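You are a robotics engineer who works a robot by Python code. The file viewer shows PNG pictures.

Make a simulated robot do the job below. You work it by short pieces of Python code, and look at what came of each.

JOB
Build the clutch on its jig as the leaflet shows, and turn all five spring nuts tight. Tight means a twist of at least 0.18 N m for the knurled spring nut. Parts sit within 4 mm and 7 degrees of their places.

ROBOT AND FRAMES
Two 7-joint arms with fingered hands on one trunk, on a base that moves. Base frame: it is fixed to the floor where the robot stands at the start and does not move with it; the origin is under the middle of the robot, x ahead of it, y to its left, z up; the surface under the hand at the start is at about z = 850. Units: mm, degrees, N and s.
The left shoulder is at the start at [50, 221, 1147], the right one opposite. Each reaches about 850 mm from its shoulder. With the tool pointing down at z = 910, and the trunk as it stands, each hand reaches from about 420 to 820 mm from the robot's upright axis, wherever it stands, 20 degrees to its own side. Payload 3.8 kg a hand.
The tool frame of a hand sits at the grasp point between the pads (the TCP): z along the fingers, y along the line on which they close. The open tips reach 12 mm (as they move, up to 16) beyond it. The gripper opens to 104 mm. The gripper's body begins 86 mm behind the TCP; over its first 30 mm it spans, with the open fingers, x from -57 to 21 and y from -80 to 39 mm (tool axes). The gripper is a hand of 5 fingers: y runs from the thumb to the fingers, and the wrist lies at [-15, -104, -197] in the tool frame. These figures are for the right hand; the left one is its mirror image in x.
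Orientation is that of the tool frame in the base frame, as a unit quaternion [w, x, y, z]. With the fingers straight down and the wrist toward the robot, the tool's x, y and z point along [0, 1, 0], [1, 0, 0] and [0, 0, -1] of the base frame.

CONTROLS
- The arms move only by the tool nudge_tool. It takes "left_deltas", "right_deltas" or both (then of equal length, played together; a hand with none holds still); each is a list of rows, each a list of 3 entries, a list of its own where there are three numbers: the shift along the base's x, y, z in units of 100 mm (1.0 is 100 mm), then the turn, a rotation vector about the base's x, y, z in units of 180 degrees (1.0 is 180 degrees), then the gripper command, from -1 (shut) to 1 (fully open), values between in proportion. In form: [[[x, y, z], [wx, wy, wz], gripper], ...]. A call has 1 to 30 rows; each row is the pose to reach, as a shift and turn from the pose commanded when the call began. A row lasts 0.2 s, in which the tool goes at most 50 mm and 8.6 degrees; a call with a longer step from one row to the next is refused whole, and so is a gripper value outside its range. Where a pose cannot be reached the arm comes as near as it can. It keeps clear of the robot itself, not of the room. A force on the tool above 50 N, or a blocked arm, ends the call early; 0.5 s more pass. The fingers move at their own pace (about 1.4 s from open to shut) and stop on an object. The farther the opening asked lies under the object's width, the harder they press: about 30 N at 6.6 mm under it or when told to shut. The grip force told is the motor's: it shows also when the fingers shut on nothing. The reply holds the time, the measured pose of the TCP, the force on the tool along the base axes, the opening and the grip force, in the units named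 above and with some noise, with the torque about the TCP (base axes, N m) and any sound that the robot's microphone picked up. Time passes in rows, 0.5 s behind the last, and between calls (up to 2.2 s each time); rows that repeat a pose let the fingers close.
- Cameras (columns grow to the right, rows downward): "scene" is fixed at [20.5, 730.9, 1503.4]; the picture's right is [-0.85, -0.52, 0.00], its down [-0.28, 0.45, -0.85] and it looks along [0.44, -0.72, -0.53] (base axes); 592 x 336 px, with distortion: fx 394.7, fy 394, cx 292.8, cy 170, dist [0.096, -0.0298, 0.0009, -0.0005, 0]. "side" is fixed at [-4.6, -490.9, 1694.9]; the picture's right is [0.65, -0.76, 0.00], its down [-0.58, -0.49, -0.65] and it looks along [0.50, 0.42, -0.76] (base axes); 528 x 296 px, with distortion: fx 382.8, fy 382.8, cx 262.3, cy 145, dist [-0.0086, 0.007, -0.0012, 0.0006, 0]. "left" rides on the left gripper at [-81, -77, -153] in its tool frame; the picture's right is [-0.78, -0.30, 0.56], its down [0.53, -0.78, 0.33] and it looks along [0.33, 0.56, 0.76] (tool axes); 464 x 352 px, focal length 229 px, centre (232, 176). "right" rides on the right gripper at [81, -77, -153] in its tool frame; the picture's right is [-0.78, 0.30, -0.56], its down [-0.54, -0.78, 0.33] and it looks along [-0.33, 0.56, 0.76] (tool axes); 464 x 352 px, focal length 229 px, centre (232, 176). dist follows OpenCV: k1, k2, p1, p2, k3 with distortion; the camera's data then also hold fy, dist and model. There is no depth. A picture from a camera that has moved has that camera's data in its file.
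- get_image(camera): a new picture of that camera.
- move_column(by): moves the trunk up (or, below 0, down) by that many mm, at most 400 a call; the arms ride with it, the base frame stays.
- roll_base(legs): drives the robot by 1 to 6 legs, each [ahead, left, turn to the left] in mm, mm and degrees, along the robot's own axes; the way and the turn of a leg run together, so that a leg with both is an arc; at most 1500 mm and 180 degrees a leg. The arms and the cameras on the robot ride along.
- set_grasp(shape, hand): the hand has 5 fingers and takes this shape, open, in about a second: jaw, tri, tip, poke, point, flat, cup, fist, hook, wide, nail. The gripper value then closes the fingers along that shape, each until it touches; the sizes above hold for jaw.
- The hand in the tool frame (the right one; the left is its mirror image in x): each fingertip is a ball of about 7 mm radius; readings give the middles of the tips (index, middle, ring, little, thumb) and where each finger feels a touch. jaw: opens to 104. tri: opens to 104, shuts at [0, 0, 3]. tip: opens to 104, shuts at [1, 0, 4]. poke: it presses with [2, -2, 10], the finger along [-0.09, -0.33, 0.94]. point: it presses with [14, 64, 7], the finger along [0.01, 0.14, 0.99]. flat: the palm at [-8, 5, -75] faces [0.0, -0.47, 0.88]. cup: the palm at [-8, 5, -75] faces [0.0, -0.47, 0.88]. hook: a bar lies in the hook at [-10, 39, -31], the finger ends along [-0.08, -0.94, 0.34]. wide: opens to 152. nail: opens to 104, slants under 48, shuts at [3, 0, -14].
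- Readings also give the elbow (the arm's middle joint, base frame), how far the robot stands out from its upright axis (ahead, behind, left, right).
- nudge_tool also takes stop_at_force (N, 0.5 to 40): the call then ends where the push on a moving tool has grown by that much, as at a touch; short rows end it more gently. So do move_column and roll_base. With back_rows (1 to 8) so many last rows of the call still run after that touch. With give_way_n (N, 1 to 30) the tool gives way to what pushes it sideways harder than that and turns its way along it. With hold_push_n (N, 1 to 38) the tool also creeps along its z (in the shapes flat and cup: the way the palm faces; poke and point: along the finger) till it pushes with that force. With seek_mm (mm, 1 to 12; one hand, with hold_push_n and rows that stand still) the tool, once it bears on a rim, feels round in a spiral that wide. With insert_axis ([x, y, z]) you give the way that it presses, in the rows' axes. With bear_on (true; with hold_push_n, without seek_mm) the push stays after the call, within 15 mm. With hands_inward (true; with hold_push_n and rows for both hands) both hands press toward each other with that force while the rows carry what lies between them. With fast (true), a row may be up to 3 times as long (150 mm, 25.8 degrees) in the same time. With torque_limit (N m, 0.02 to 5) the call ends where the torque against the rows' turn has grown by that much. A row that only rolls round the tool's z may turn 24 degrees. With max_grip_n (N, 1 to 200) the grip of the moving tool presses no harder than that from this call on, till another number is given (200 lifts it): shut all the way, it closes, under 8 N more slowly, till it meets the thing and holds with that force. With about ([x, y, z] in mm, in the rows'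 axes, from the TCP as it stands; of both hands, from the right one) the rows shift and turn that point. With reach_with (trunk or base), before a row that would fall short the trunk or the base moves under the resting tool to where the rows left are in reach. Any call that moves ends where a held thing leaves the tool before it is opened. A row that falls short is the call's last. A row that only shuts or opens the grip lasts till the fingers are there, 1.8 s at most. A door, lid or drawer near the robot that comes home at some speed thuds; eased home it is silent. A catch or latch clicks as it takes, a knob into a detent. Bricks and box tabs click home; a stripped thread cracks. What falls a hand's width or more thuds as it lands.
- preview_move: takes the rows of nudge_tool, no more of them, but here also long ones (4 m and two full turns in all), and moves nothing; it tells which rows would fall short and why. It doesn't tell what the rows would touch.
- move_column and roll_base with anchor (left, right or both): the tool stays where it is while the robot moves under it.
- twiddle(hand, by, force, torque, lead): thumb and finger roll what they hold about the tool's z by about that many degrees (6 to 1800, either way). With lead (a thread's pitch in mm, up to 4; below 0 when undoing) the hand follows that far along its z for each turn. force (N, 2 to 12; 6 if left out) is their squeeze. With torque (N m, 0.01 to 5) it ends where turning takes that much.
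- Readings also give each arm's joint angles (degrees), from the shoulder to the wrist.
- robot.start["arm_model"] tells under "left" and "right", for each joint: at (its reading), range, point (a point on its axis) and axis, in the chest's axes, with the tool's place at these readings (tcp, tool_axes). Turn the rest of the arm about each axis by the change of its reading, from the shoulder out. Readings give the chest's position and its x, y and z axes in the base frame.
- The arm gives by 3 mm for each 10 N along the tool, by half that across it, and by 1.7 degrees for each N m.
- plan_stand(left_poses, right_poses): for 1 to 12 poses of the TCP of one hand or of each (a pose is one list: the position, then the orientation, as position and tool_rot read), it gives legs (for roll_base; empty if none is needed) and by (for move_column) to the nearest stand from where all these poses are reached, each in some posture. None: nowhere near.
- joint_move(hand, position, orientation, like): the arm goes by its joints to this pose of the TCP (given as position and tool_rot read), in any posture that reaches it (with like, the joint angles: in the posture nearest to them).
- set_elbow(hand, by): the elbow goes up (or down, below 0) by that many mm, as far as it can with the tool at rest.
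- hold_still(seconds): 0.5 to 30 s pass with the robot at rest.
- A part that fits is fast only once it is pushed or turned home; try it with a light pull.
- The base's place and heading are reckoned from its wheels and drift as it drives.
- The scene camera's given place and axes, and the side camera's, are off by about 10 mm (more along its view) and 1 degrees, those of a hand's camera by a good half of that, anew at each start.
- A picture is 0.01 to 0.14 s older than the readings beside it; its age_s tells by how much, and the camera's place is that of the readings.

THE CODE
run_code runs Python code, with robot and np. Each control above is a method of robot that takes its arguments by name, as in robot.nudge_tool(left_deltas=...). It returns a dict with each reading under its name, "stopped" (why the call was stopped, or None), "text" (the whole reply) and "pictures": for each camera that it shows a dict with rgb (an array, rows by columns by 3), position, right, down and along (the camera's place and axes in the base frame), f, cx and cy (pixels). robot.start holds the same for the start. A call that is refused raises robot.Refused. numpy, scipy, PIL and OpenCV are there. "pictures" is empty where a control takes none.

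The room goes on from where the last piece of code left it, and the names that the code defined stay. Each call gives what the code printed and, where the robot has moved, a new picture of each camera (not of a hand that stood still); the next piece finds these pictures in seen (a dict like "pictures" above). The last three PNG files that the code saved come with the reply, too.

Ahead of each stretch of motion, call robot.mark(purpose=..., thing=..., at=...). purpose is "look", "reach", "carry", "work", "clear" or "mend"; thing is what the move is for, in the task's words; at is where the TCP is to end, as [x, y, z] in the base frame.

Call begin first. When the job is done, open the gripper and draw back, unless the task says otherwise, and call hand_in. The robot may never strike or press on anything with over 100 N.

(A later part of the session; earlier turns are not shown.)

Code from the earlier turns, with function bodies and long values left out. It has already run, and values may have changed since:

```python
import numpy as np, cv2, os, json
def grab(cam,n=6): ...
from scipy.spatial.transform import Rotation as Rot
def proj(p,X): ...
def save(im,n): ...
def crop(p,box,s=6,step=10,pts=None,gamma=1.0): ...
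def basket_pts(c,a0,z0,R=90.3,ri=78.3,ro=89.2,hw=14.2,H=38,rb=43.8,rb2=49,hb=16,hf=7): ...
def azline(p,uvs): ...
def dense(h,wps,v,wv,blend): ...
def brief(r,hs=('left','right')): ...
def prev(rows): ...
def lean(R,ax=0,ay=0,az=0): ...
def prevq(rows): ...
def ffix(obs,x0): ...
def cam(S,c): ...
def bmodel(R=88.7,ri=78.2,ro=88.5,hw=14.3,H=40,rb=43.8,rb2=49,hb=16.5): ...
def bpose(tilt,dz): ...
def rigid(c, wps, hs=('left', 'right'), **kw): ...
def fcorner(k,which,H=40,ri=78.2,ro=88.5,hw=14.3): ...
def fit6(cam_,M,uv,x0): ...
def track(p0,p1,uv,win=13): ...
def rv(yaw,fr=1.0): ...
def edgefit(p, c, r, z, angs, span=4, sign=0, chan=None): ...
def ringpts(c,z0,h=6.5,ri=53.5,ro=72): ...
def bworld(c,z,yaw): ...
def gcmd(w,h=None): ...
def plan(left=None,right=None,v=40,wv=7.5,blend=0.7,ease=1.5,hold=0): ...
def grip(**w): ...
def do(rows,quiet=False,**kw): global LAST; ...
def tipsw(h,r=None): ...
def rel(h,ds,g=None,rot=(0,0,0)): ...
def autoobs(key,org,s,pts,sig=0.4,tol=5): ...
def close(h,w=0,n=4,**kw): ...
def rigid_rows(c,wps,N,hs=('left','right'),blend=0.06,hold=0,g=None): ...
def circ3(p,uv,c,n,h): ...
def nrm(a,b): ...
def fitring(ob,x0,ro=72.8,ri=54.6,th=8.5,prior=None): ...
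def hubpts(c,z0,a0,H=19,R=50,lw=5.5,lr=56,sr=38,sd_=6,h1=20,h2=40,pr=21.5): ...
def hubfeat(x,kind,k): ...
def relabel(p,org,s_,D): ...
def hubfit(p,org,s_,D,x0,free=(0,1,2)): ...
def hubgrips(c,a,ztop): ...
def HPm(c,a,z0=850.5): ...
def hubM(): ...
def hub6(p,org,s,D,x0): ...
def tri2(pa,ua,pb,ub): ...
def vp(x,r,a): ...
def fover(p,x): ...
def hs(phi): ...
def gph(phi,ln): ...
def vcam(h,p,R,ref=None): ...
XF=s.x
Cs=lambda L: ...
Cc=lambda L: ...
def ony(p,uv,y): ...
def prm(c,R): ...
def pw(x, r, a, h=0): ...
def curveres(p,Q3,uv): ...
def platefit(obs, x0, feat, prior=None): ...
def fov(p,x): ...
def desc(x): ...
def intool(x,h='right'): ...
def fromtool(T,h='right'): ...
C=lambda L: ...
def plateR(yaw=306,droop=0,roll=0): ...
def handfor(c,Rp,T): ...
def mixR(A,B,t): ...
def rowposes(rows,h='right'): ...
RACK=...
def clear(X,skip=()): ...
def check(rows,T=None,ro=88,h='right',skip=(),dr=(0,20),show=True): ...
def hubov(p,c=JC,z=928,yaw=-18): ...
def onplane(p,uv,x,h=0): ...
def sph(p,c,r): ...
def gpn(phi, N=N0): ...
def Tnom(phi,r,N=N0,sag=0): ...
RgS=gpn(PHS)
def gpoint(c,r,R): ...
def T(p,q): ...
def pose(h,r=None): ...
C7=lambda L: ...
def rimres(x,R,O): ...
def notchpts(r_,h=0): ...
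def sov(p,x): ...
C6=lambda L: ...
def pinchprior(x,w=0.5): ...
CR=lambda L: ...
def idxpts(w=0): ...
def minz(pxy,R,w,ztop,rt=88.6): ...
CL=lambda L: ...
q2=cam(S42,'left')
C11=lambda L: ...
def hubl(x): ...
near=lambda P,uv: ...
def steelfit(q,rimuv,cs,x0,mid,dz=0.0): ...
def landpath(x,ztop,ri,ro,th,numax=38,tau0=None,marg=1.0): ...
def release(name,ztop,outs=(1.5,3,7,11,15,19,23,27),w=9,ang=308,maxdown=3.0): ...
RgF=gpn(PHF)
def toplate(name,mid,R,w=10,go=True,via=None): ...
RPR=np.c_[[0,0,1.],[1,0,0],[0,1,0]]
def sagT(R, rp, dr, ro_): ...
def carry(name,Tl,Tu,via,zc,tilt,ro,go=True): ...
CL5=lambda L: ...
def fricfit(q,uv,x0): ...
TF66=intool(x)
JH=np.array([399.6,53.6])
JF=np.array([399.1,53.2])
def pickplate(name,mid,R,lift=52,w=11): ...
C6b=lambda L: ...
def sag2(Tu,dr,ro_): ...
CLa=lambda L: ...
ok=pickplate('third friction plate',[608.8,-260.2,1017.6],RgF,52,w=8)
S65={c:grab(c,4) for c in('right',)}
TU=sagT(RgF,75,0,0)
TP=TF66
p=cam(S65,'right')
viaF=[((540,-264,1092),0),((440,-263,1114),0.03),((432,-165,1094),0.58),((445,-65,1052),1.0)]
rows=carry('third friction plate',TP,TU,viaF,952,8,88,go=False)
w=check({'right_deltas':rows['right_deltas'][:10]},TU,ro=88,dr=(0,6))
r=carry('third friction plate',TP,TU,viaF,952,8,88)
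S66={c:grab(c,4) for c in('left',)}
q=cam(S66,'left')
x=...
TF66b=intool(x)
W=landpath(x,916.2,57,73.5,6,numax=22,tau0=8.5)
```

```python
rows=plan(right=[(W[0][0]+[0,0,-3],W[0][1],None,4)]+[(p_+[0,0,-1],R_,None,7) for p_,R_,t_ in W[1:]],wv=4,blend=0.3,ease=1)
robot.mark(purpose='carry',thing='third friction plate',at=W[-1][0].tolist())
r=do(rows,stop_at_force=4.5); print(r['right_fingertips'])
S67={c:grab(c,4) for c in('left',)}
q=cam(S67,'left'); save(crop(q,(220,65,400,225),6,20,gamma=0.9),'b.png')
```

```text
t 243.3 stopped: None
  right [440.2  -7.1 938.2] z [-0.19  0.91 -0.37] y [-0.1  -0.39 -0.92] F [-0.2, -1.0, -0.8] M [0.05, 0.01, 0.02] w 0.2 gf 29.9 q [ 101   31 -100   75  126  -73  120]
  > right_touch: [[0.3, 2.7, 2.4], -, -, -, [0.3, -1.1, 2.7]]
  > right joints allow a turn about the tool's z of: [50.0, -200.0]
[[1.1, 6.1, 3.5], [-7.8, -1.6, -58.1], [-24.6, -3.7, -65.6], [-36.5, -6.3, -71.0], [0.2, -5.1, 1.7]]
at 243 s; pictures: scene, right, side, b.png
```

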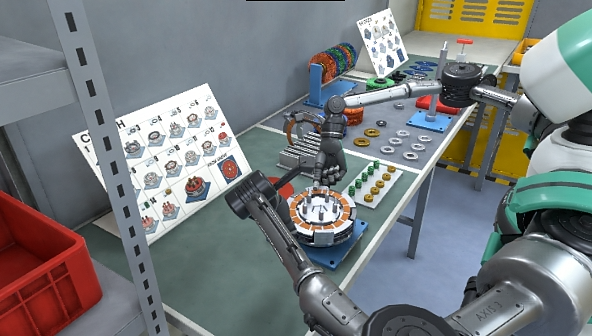

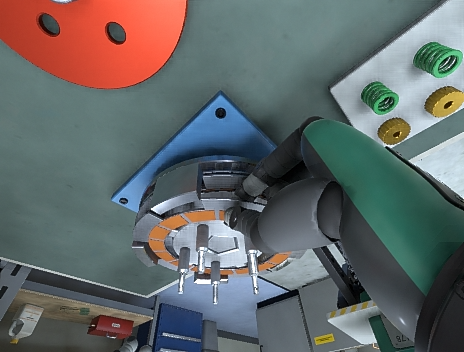

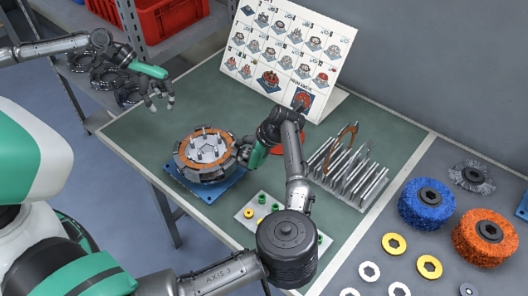

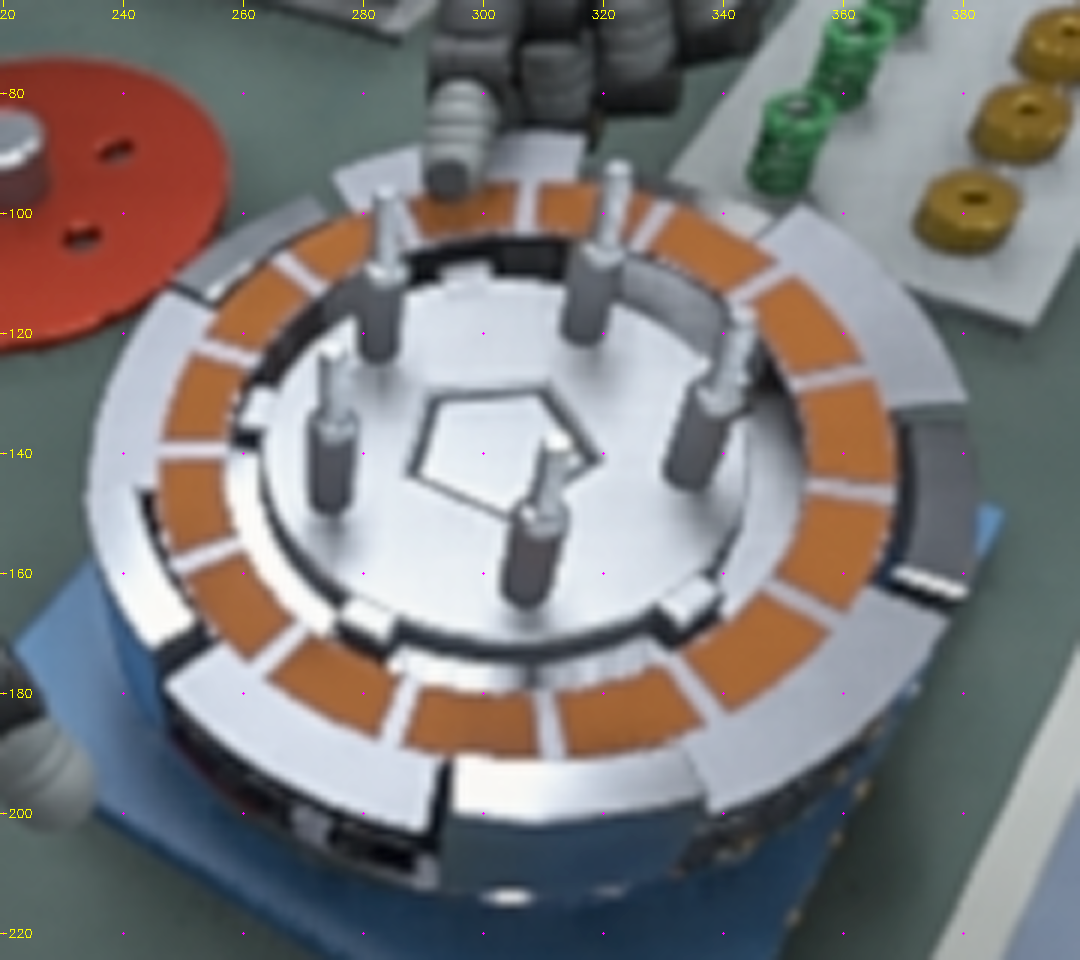

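```python
r=release('third friction plate',916.2,outs=(1.5,3,8,13,18,23,28,32))
S68={c:grab(c,4) for c in('left','right')}
q=cam(S68,'left'); save(crop(q,(220,65,400,225),5,20,gamma=0.9),'b.png')
p=cam(S68,'right'); save(crop(p,(125,150,285,280),6,20,gamma=0.8),'a.png')
```

```text
[[0.9, -1.2, 2.0], [1.8, -2.4, 3.4], [4.9, -6.3, 1.8], [8.0, -10.2, -1.2], [11.1, -14.2, -4.2], [14.2, -18.1, -7.2], [17.2, -22.1, -10.2], [19.7, -25.2, -13.2]]
t 245.4 stopped: None
  right [460.8 -33.1 925.1] z [-0.19  0.91 -0.37] y [-0.1  -0.39 -0.92] F [0.2, 0.2, -1.1] M [0.0, -0.01, 0.01] w 10.0 gf 0.0 q [  99   30 -100   68  126  -75  115]
  > right joints allow a turn about the tool's z of: [40.0, -190.0]
at 245 s; pictures: scene, right, side, b.png, a.png
```

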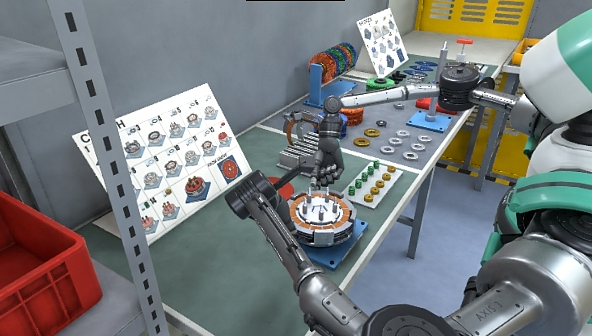

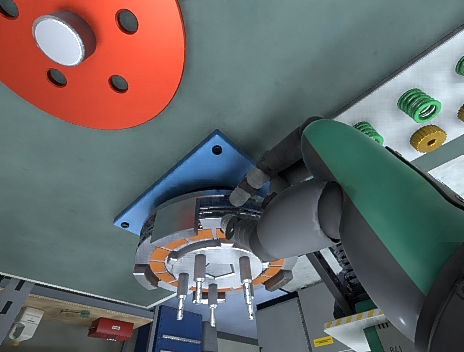

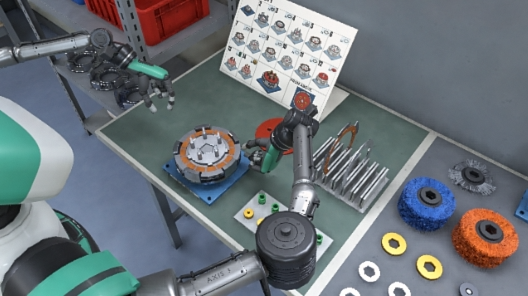

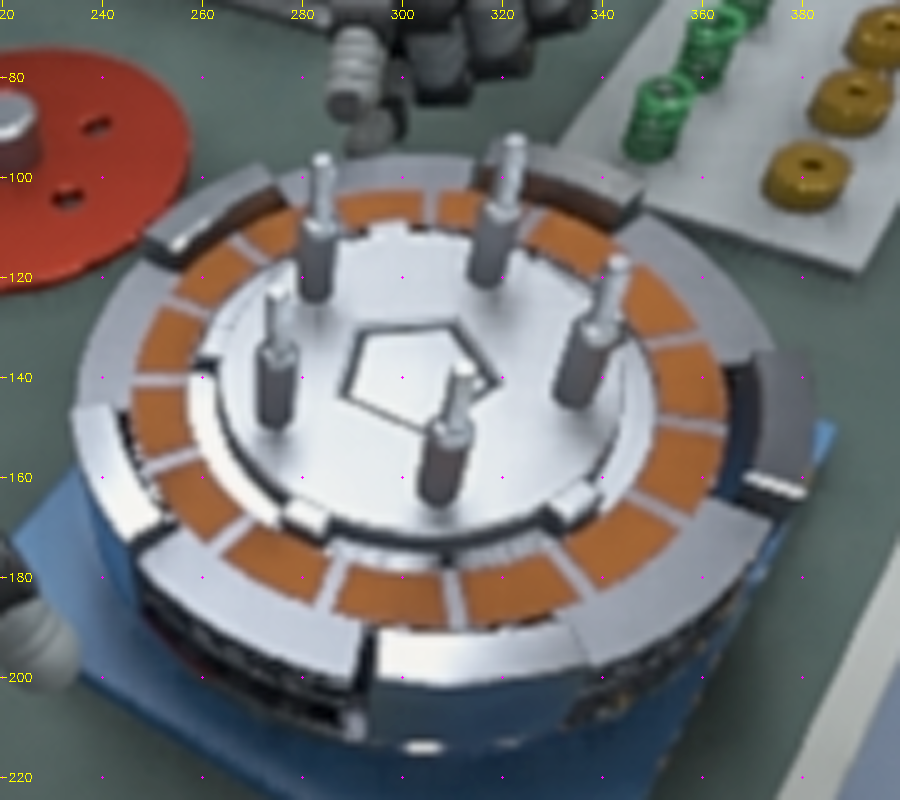

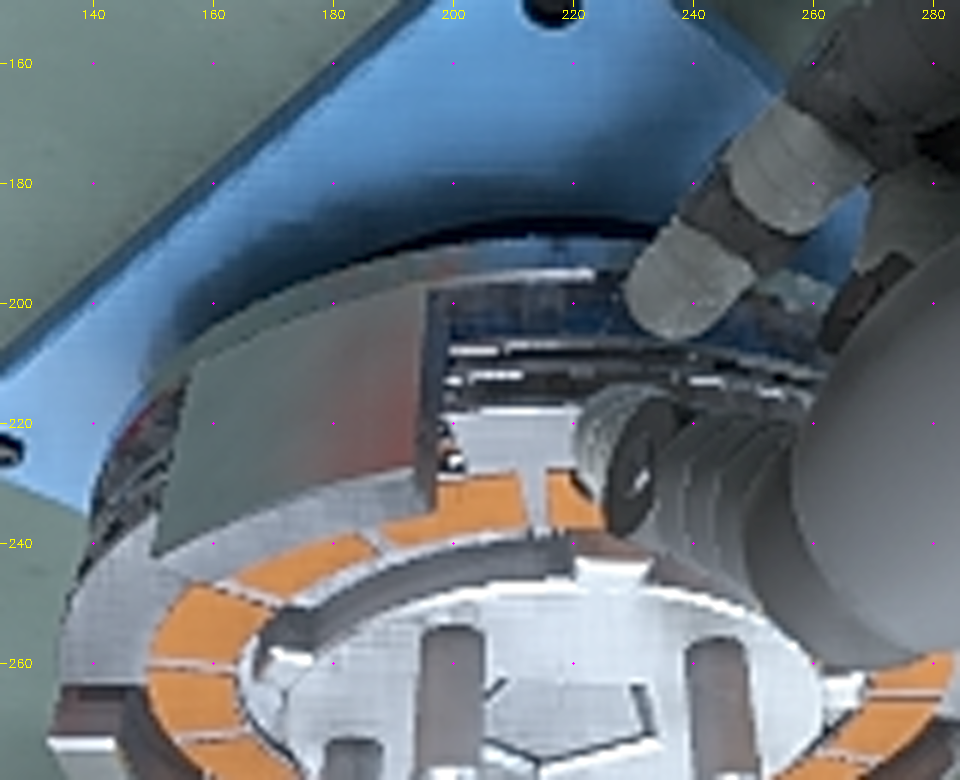

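```python
r=toplate('third steel plate',[607.6,-286.5,992.6],RgS,w=11,via=[((482,-120,1060),0.5),((548,-245,1078),0.9)])
S69={c:grab(c,4) for c in('right',)}
p=cam(S69,'right'); xs=prm([607.5,-286.5,929.7],RPR); save(crop(p,(100,190,300,330),6,20,gamma=0.8,pts=sov(p,xs)),'a.png')
```

```text
{('hand', 'basket'): (9, 0, 14), ('hand', 'F3'): (27, 15, 11), ('hand', 'S1'): (13, 15, 14)}
[16] ['every row is in reach']
t 249.1 stopped: None
  right [ 596.1 -285.3 1024.2] z [ 0.31 -0.17 -0.93] y [-0.25 -0.96  0.09] F [0.5, -1.1, 0.2] M [0.03, 0.0, -0.03] w 9.9 gf 0.1 q [ 114   11 -124   40   79  -96  133]
  > right joints allow a turn about the tool's z of: [10.0, -120.0]
at 249 s; pictures: scene, right, side, a.png
```

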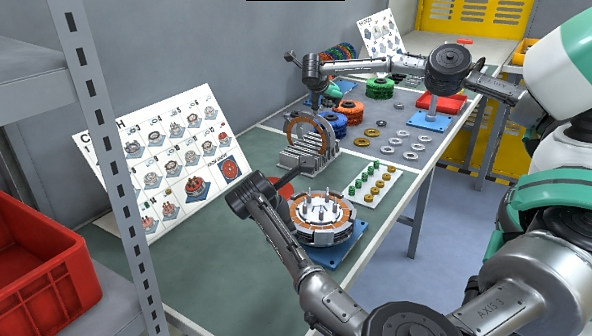

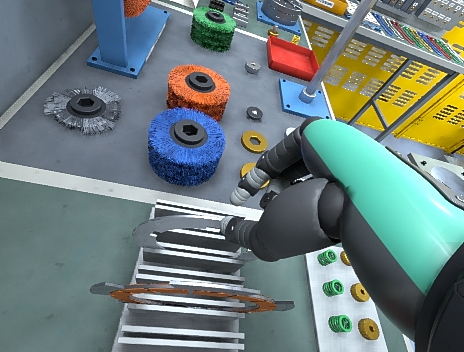

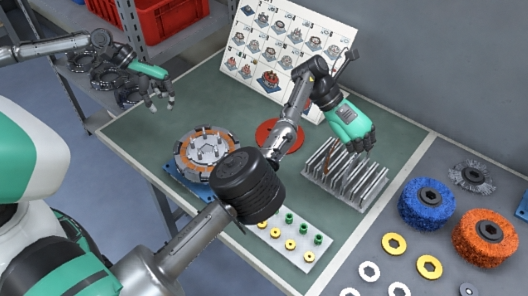

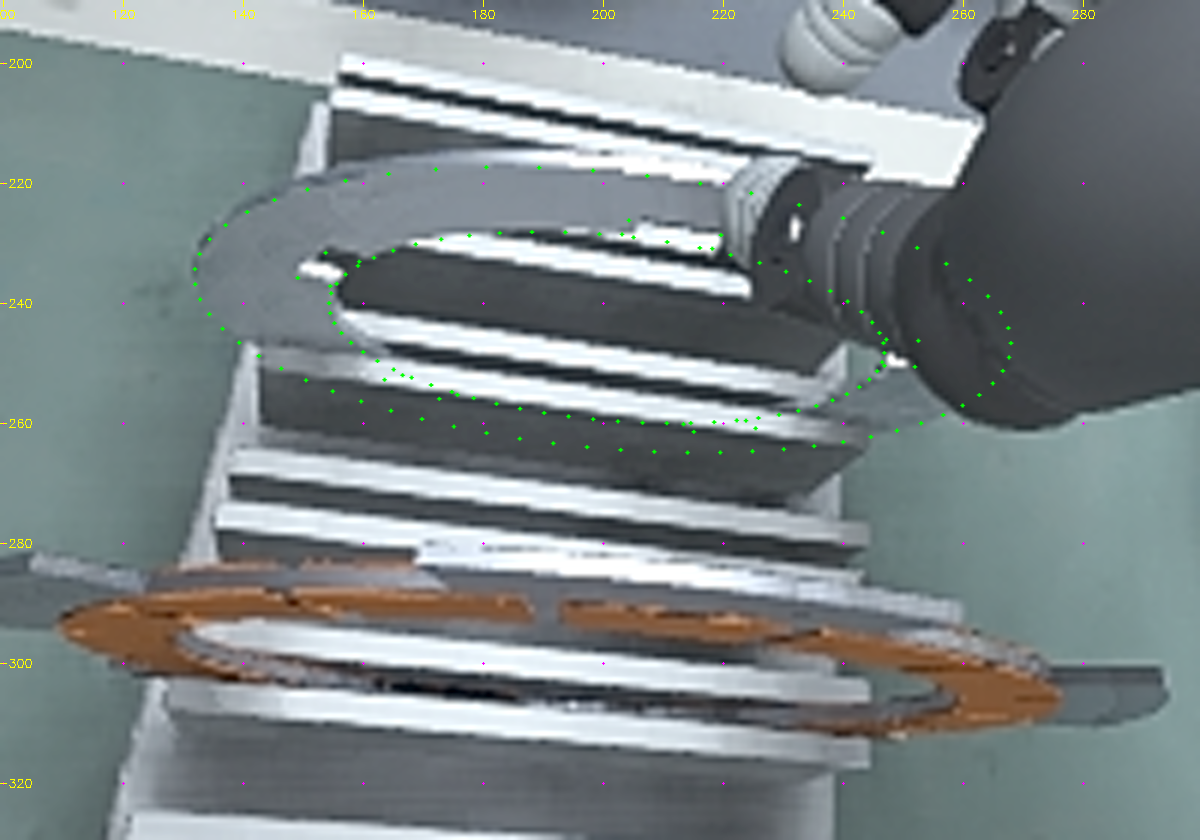

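```python
TS=(np.array([-11.6,13.0,60.8]),Rot.from_matrix(np.array([[0.17,0.93,-0.33],[-0.235,-0.29,-0.925],[-0.955,0.23,0.17]])).as_matrix())
ok=pickplate('third steel plate',[607.0,-287.0,992.6],RgS,50,w=11); print(ok)
if ok: del RACK['S1']
S70={c:grab(c,4) for c in('right',)}
TU=sagT(RgS,60.5,0,0); TP=TS; p=cam(S70,'right'); save(crop(p,(130,170,330,300),6,20,gamma=0.8,pts=sov(p,fromtool(TU))),'a.png')
JL=JH; viaS=[((545,-290,1066),0),((458,-286,1094),0.06),((438,-175,1086),0.58),((440,-65,1050),0.98)]
rows=carry('third steel plate',TP,TU,viaS,955,12,74,go=False); w=check(rows)
```

```text
t 250.8 stopped: None
  right [ 605.  -285.5  996.2] z [ 0.3  -0.17 -0.94] y [-0.25 -0.96  0.1 ] F [-0.3, 0.3, -0.3] M [-0.03, 0.03, 0.0] w 9.9 gf 0.1 q [ 108    8 -120   33   74  -95  131]
  > right joints allow a turn about the tool's z of: [0.0, -120.0]
err [ 0.2 -1.5 -0.3]
t 252.8 stopped: None
  right [ 605.2 -286.3  996.9] z [ 0.3  -0.17 -0.94] y [-0.25 -0.96  0.1 ] F [-0.6, -0.7, -0.2] M [-0.02, -0.01, 0.02] w 0.0 gf 30.1 q [ 108    8 -120   33   74  -95  131]
  > left_mean force: [0.11, -0.04, -0.04]
  > right_mean force: [0.11, 0.12, -0.02]
  > right_touch: [[0.8, 2.0, 3.2], -, -, -, [-0.2, -0.6, 2.6]]
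  > right joints allow a turn about the tool's z of: [0.0, -120.0]
[[2.6, 6.5, 4.2], [-7.8, -3.1, -57.7], [-24.6, -5.9, -65.1], [-37.0, -6.7, -70.3], [-0.6, -4.3, 2.0]]
t 254.3 stopped: None
  right [ 605.9 -285.4 1047.3] z [ 0.3  -0.17 -0.94] y [-0.25 -0.96  0.1 ] F [0.5, 1.6, -1.3] M [-0.04, 0.01, -0.02] w 0.0 gf 29.4 q [ 111    7 -118   29   73  -98  126]
  > right_touch: [[0.7, 2.5, 3.0], -, -, -, [0.2, 0.1, 3.2]]
  > right joints allow a turn about the tool's z of: [0.0, -180.0]
[[2.6, 6.5, 4.2], [-7.9, -3.0, -59.0], [-24.7, -4.0, -65.6], [-37.0, -6.7, -70.3], [-0.6, -4.3, 2.0]]
True
{('plate', 'rack'): (14, 0, 0), ('plate', 'F3'): (23, 6, 0)}
{('plate', 'F3'): (22, 2, 0), ('plate', 'studs'): (25, 11, 4)}
[27] ['every row is in reach']
{('hand', 'studs'): (7, 26, 13), ('hand', 'basket'): (-2, 26, 6)}
at 254 s; pictures: scene, right, side, a.png
```

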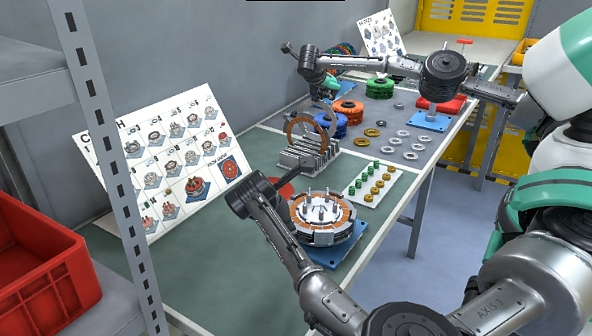

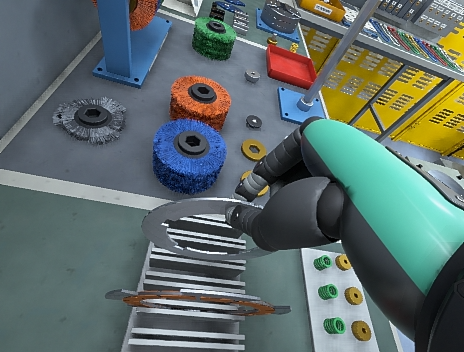

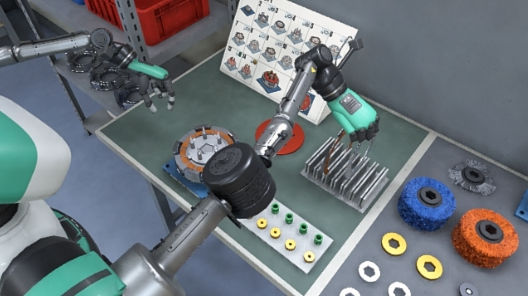

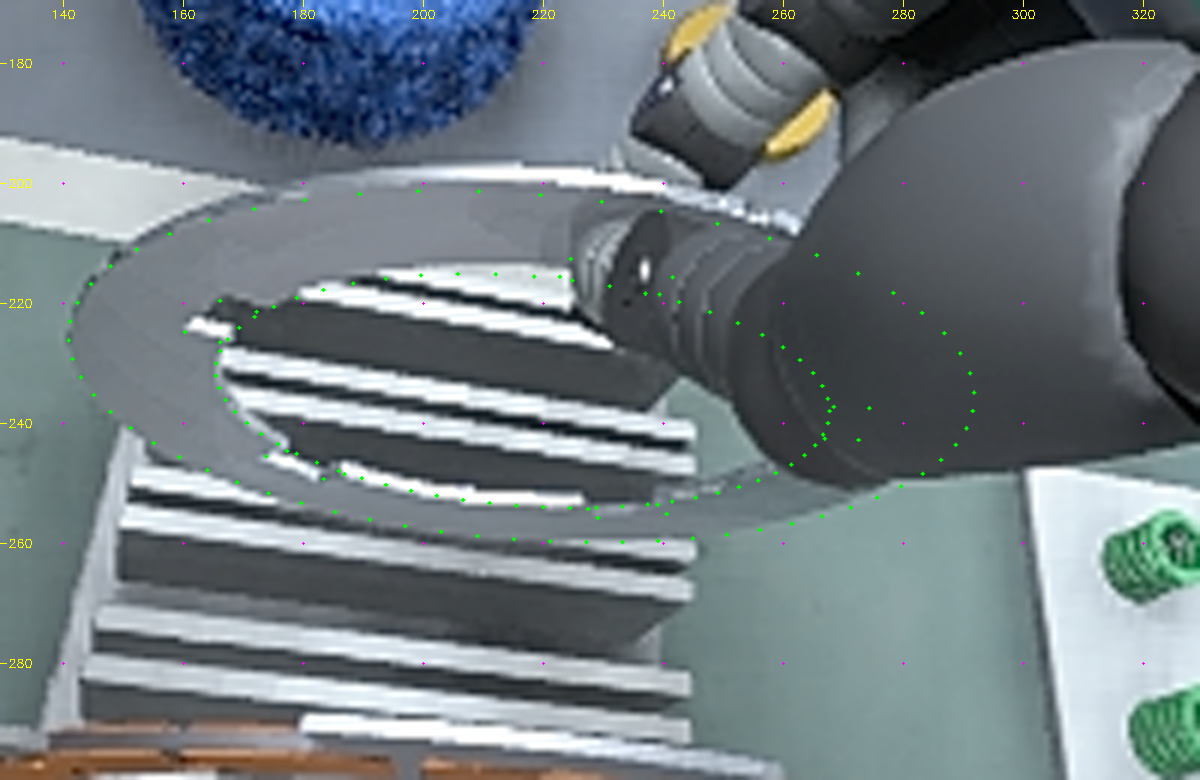

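```python
r=carry('third steel plate',TP,TU,viaS,953,12,74); print(r['right_fingertips'])
S71={c:grab(c,4) for c in('left',)}
x=fromtool(TP); print(desc(x))
q=cam(S71,'left'); save(crop(q,(220,55,400,215),7,20,gamma=1.3),'b.png')
```

```text
{('plate', 'rack'): (14, 0, 0), ('plate', 'F3'): (23, 6, 0)}
{('plate', 'F3'): (22, 2, 0), ('plate', 'studs'): (24, 11, 4)}
[27] ['every row is in reach']
t 260.2 stopped: None
  right [436.2   2.7 964.9] z [-0.37  0.93 -0.03] y [-0.26 -0.14 -0.96] F [0.2, 0.4, -1.9] M [-0.1, -0.04, 0.01] w 0.0 gf 30.6 q [ 91  24 -90  54 139 -89 104]
  > right_touch: [[0.3, 2.4, 3.9], -, -, -, [1.6, -0.9, 2.1]]
  > right joints allow a turn about the tool's z of: [20.0, -180.0]
[[2.2, 4.6, 2.6], [-7.9, -3.0, -59.0], [-24.7, -4.0, -65.6], [-37.0, -6.7, -70.3], [-0.2, -5.4, 3.1]]
c [399.7  53.2 953.8] rel [0.9 0.9] yaw 305.5 droop 12.0 roll 0.1 n [-0.12  0.17  0.98]
at 260 s; pictures: scene, right, side, b.png
```

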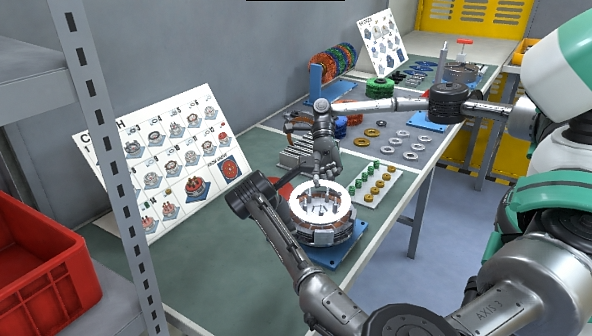

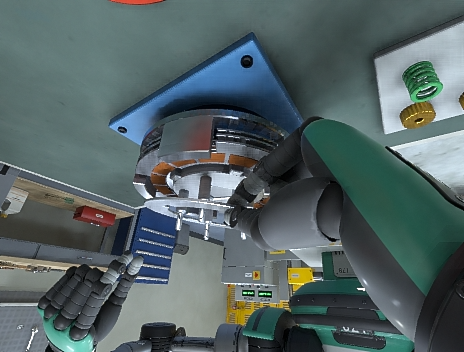

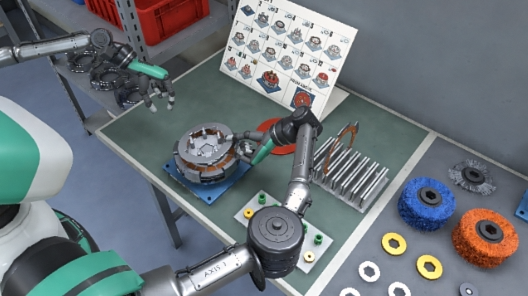

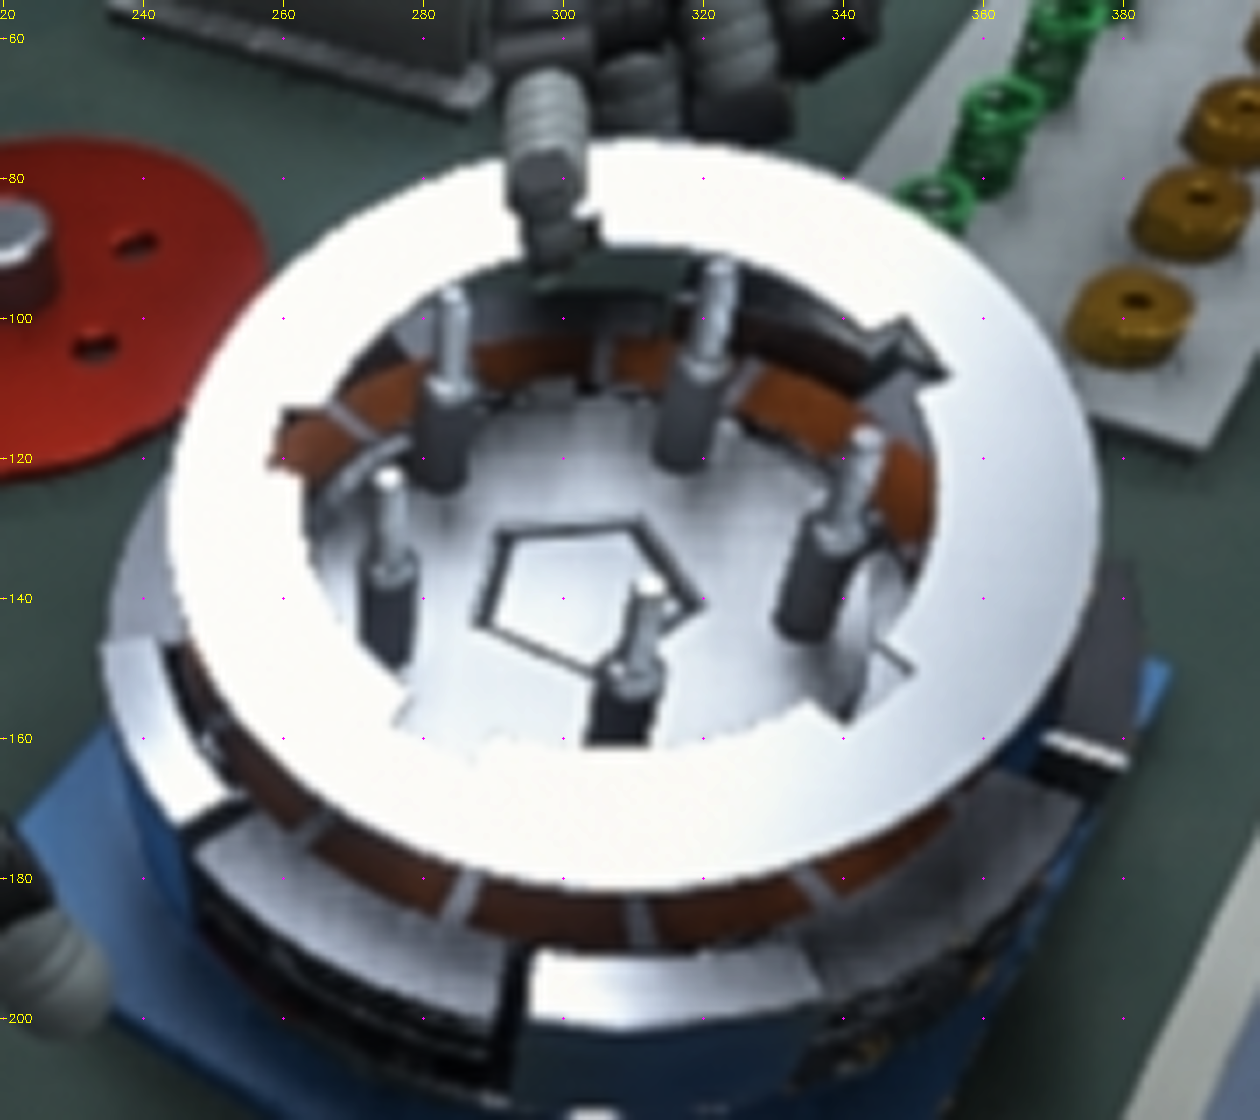

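```python
mid=tipsw('right')[[0,4]].mean(0)
rimS=CL5([(167,520),(200,370),(370,202),(640,139),(900,205),(1060,365),(1102,520),(1050,700),(880,843),(630,892),(380,840),(220,690)]); csS=CL5([(284,407),(264,470),(392,725),(470,763),(848,725),(917,671),(953,377),(906,315),(598,214)])
x=steelfit(q,rimS,csS,fromtool(TP),mid,-0.3); x=steelfit(q,rimS,csS,x,mid,-0.3); print(np.round(proj(q,[[399,52,970]])-proj(q2,[[399,52,970]]),2))
W=landpath(x,922,50.6,73.5,2.2,numax=39,marg=-0.5)
```

```text
c [398.5  54.  955.2] rel [-0.3  1.7] yaw 307.4 droop 9.3 roll -2.2 n [-0.07  0.15  0.99] ro,scale [73.93  1.  ] res 0.7
c [398.5  54.  955.2] rel [-0.3  1.7] yaw 307.4 droop 9.3 roll -2.2 n [-0.07  0.15  0.99] ro,scale [73.93  1.  ] res 0.7
[[ 0.17 -0.13]]
[435.4   1.8 961.8] 9.3 [-0.35  0.94 -0.02]
[435.4   1.8 960.3] 9.3 [-0.35  0.94 -0.02]
[434.3   3.2 955.5] 13.7 [-0.35  0.93 -0.12]
[434.8   2.6 951.4] 11.9 [-0.34  0.92 -0.22]
[435.1   2.1 947.8] 10.2 [-0.32  0.89 -0.32]
[435.3   1.8 944.6] 8.7 [-0.3   0.86 -0.41]
[435.5   1.6 941.7] 7.4 [-0.27  0.82 -0.5 ]
at 260 s; pictures: none, as the robot has not moved
```

```python
rows=plan(right=[(W[0][0]+[0,0,0.5],mixR(W[0][1],W[2][1],0.15),None,2)]+[(p_,R_,None,5) for p_,R_,t_ in W[2:]],wv=4,blend=0.3,ease=1)
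robot.mark(purpose='carry',thing='third steel plate',at=W[-1][0].tolist())
r=do(rows,stop_at_force=4.5); print(r['right_fingertips'])
S72={c:grab(c,4) for c in('right','left')}
q=cam(S72,'left'); save(crop(q,(220,65,400,225),7,20,gamma=1.5),'b.png')
p=cam(S72,'right'); save(crop(p,(125,170,305,300),6,20,gamma=1.1),'a.png')
```

```text
t 263.4 stopped: None
  right [434.7   1.2 940.3] z [-0.28  0.82 -0.49] y [ 0.06 -0.5  -0.86] F [-0.2, 0.4, 0.7] M [0.1, 0.04, 0.06] w 0.0 gf 30.1 q [ 102   27 -100   74  119  -76  118]
  > right_touch: [[1.1, 3.6, 3.2], -, -, -, [1.9, -0.1, 4.0]]
  > right joints allow a turn about the tool's z of: [50.0, -200.0]
[[1.8, 6.0, 4.2], [-7.9, -3.0, -59.0], [-24.7, -4.0, -65.6], [-37.0, -6.7, -70.3], [1.7, -4.1, 1.4]]
at 263 s; pictures: scene, right, side, b.png, a.png
```

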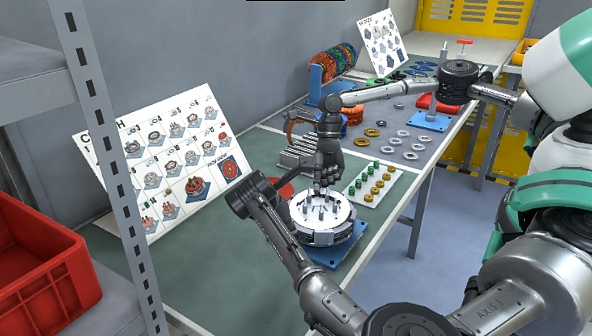

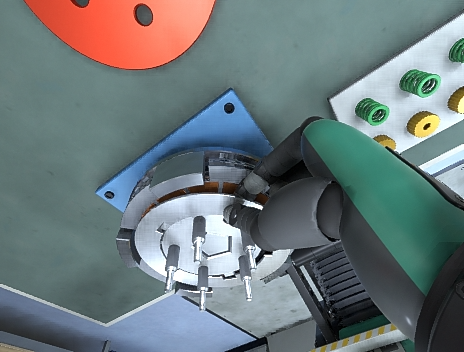

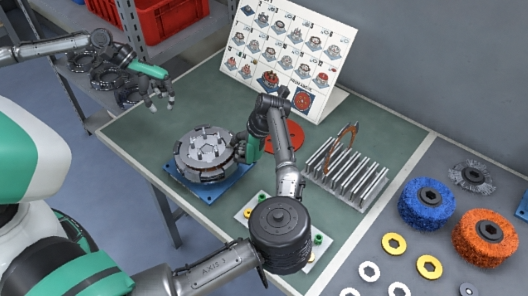

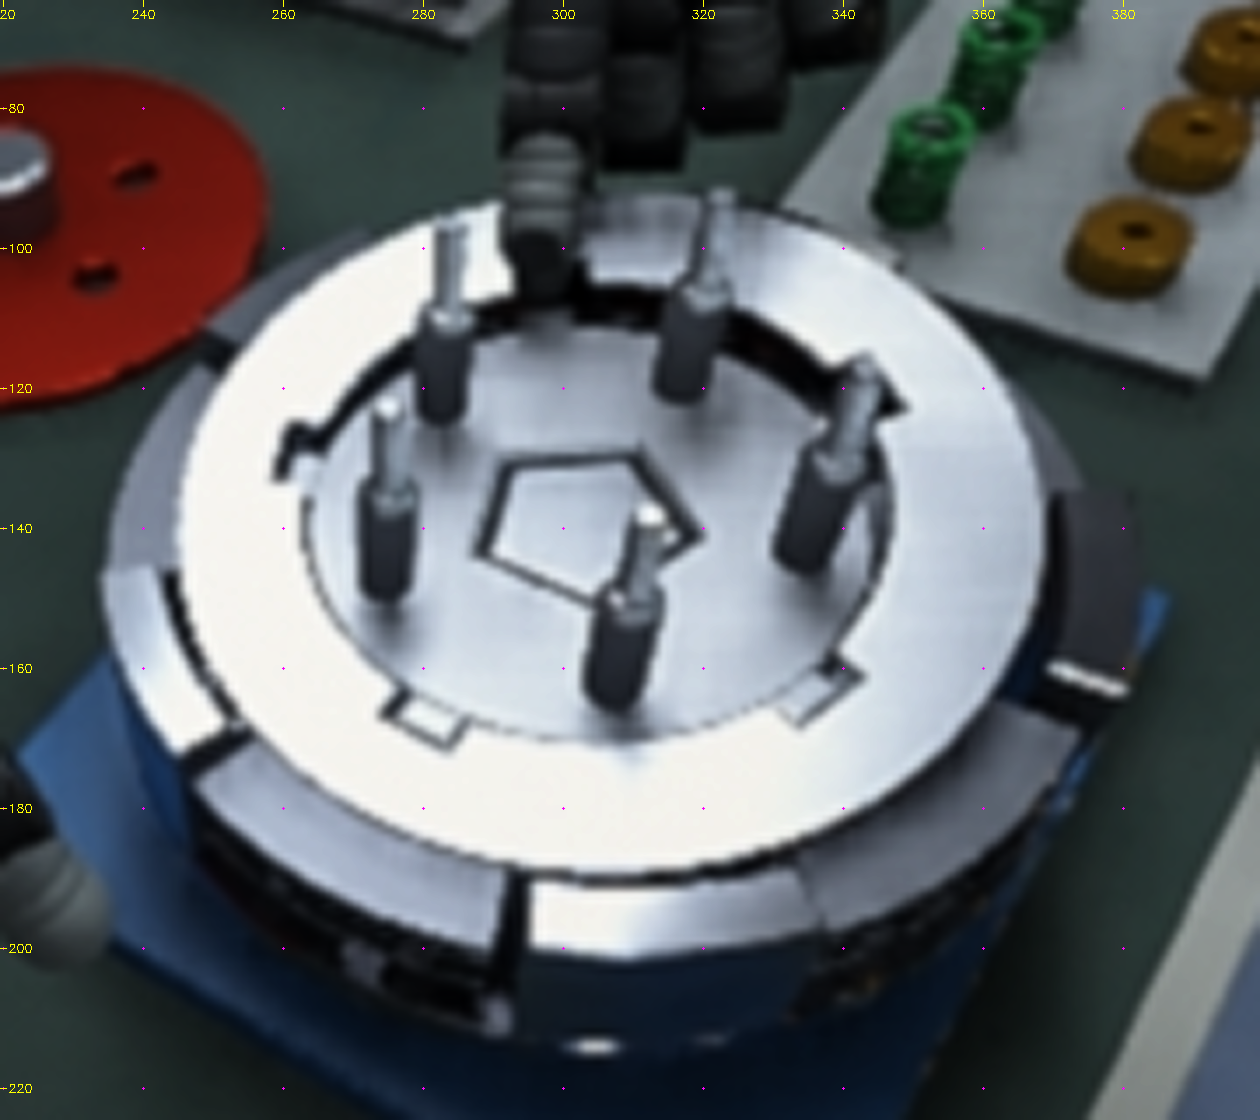

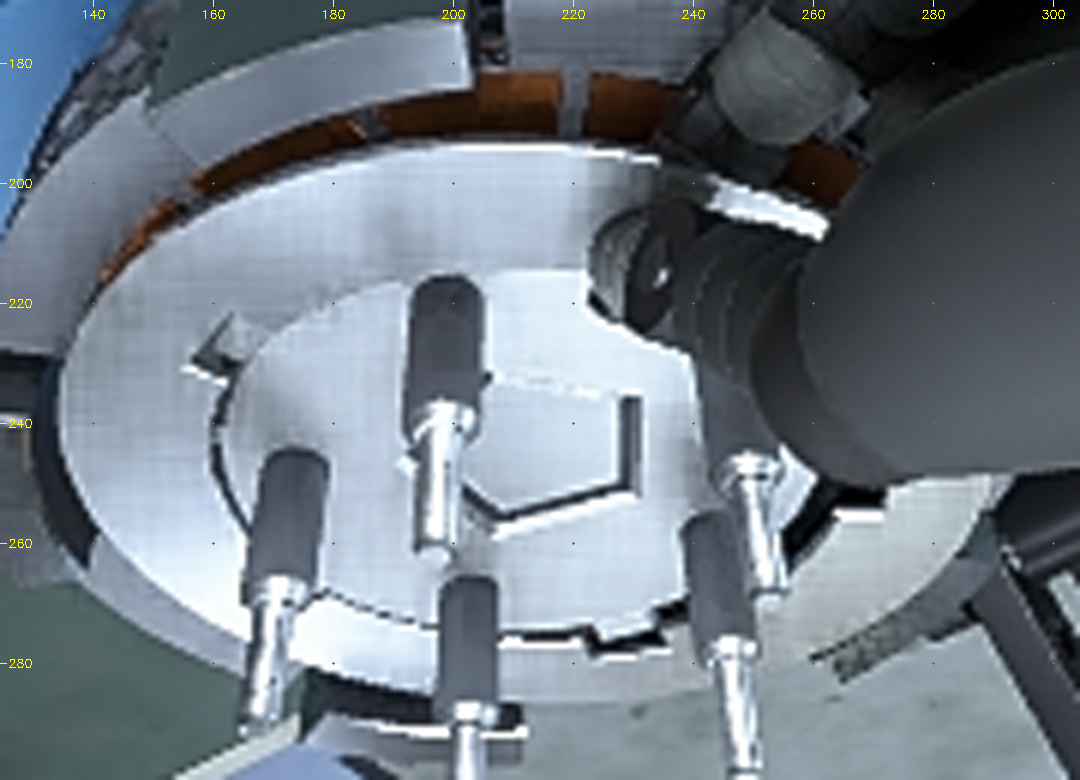

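```python
mid=tipsw('right')[[0,4]].mean(0)
x=steelfit(q,CL([(180,520),(215,375),(350,255),(620,195),(860,245),(1010,385),(1047,520),(1000,680),(850,815),(610,872),(380,828),(230,690)]),CL([(296,420),(274,480),(378,712),(448,752),(798,728),(866,678),(910,408)]),prm([399.6,53.6,932],plateR(306,7)),mid,-0.3)
I=pw(x,50.6,np.arange(0,360,36)); print(np.round(I[:,2],1)); print(np.round(np.hypot(*(I[:,:2]-JL).T),1)); print(np.round(pw(x,73.5,np.arange(0,360,36))[:,2],1))
```

```text
c [400.1  52.3 932.1] rel [1.3 0. ] yaw 304.9 droop 5.9 roll -3.4 n [-0.01  0.12  0.99] ro,scale [73.56  1.  ] res 1.5
[937.3 934.5 930.8 927.6 926.1 926.9 929.7 933.4 936.6 938.1]
[51.6 51.4 50.7 49.7 49.  49.  49.7 50.5 51.2 51.5]
[939.6 935.6 930.2 925.6 923.4 924.6 928.6 933.9 938.6 940.8]
at 263 s; pictures: none, as the robot has not moved
```

```python
r=release('third steel plate',922)
S73={c:grab(c,4) for c in('left','right')}
q=cam(S73,'left'); save(crop(q,(220,65,400,225),6,20,gamma=1.4),'b.png')
p=cam(S73,'right'); save(crop(p,(125,170,305,300),6,20,gamma=1.1),'a.png')
```

```text
[[0.9, -1.2, 2.0], [1.8, -2.4, 5.1], [4.3, -5.5, 4.9], [6.8, -8.7, 4.8], [9.2, -11.8, 3.5], [11.7, -15.0, 2.0], [14.2, -18.1, 0.4], [16.6, -21.3, -1.4]]
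t 265.4 stopped: None
  right [452.  -20.5 939.6] z [-0.28  0.82 -0.5 ] y [ 0.06 -0.5  -0.86] F [0.0, -1.3, 1.7] M [-0.03, 0.0, 0.01] w 12.0 gf 0.0 q [101  27 -99  70 119 -78 114]
  > right_touch: [[3.2, 13.9, 10.3], -, -, -, -]
  > right joints allow a turn about the tool's z of: [40.0, -180.0]
at 265 s; pictures: scene, right, side, b.png, a.png
```

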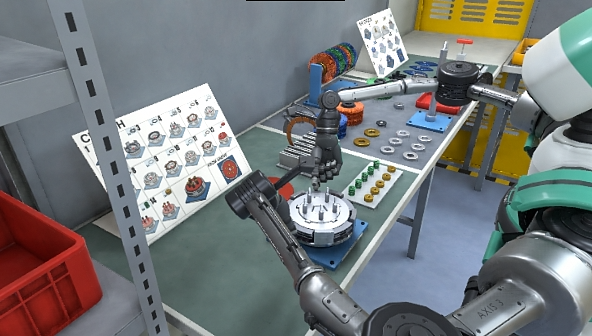

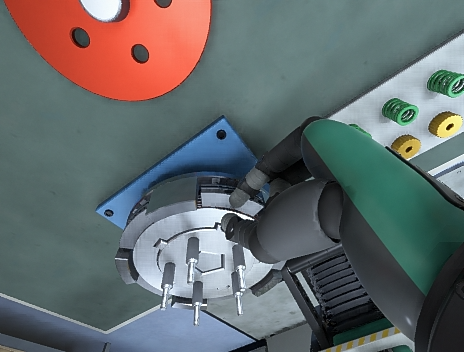

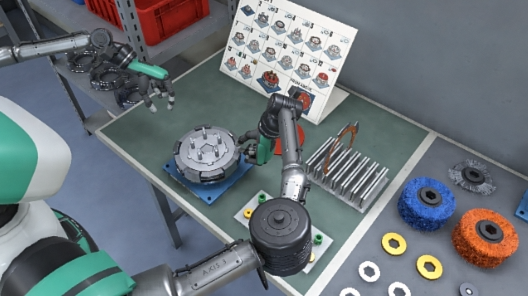

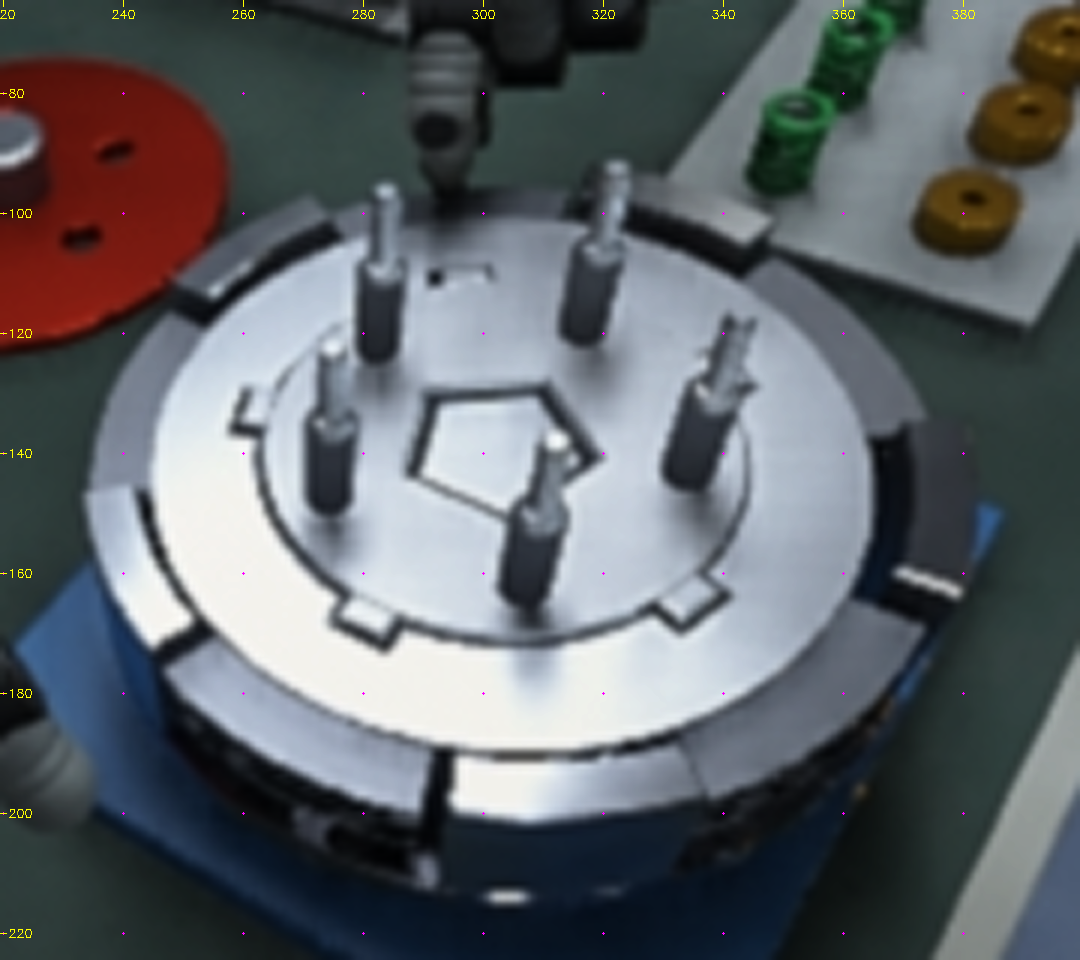

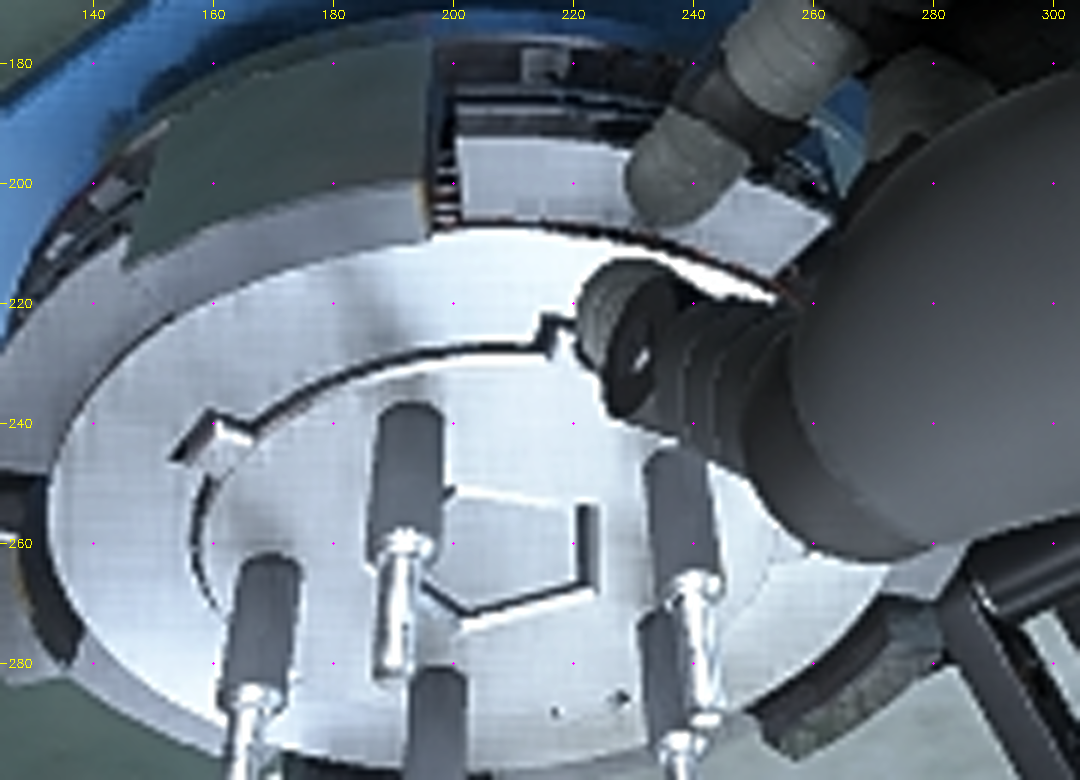

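```python
r=toplate('fourth friction plate',[608.8,-230.5,1017.8],RgF,w=12,via=[((490,-120,1055),0.6),((555,-205,1075),0.95)])
S74={c:grab(c,4) for c in('right',)}
p=cam(S74,'right'); XF2=XF.copy(); XF2[1]=-230.5; save(crop(p,(110,170,310,310),6,20,gamma=0.8,pts=fover(p,XF2)),'a.png')
```

```text
{('hand', 'basket'): (0, 0, 13), ('hand', 'F3'): (14, 14, 13)}
[15] ['every row is in reach']
t 268.9 stopped: None
  right [ 594.8 -228.6 1050.2] z [ 0.4  -0.17 -0.9 ] y [-0.26 -0.96  0.07] F [0.9, -0.7, -0.4] M [-0.01, 0.0, 0.04] w 14.3 gf 0.1 q [ 118    7 -124   44   81  -98  142]
  > right joints allow a turn about the tool's z of: [10.0, -120.0]
at 269 s; pictures: scene, right, side, a.png
```

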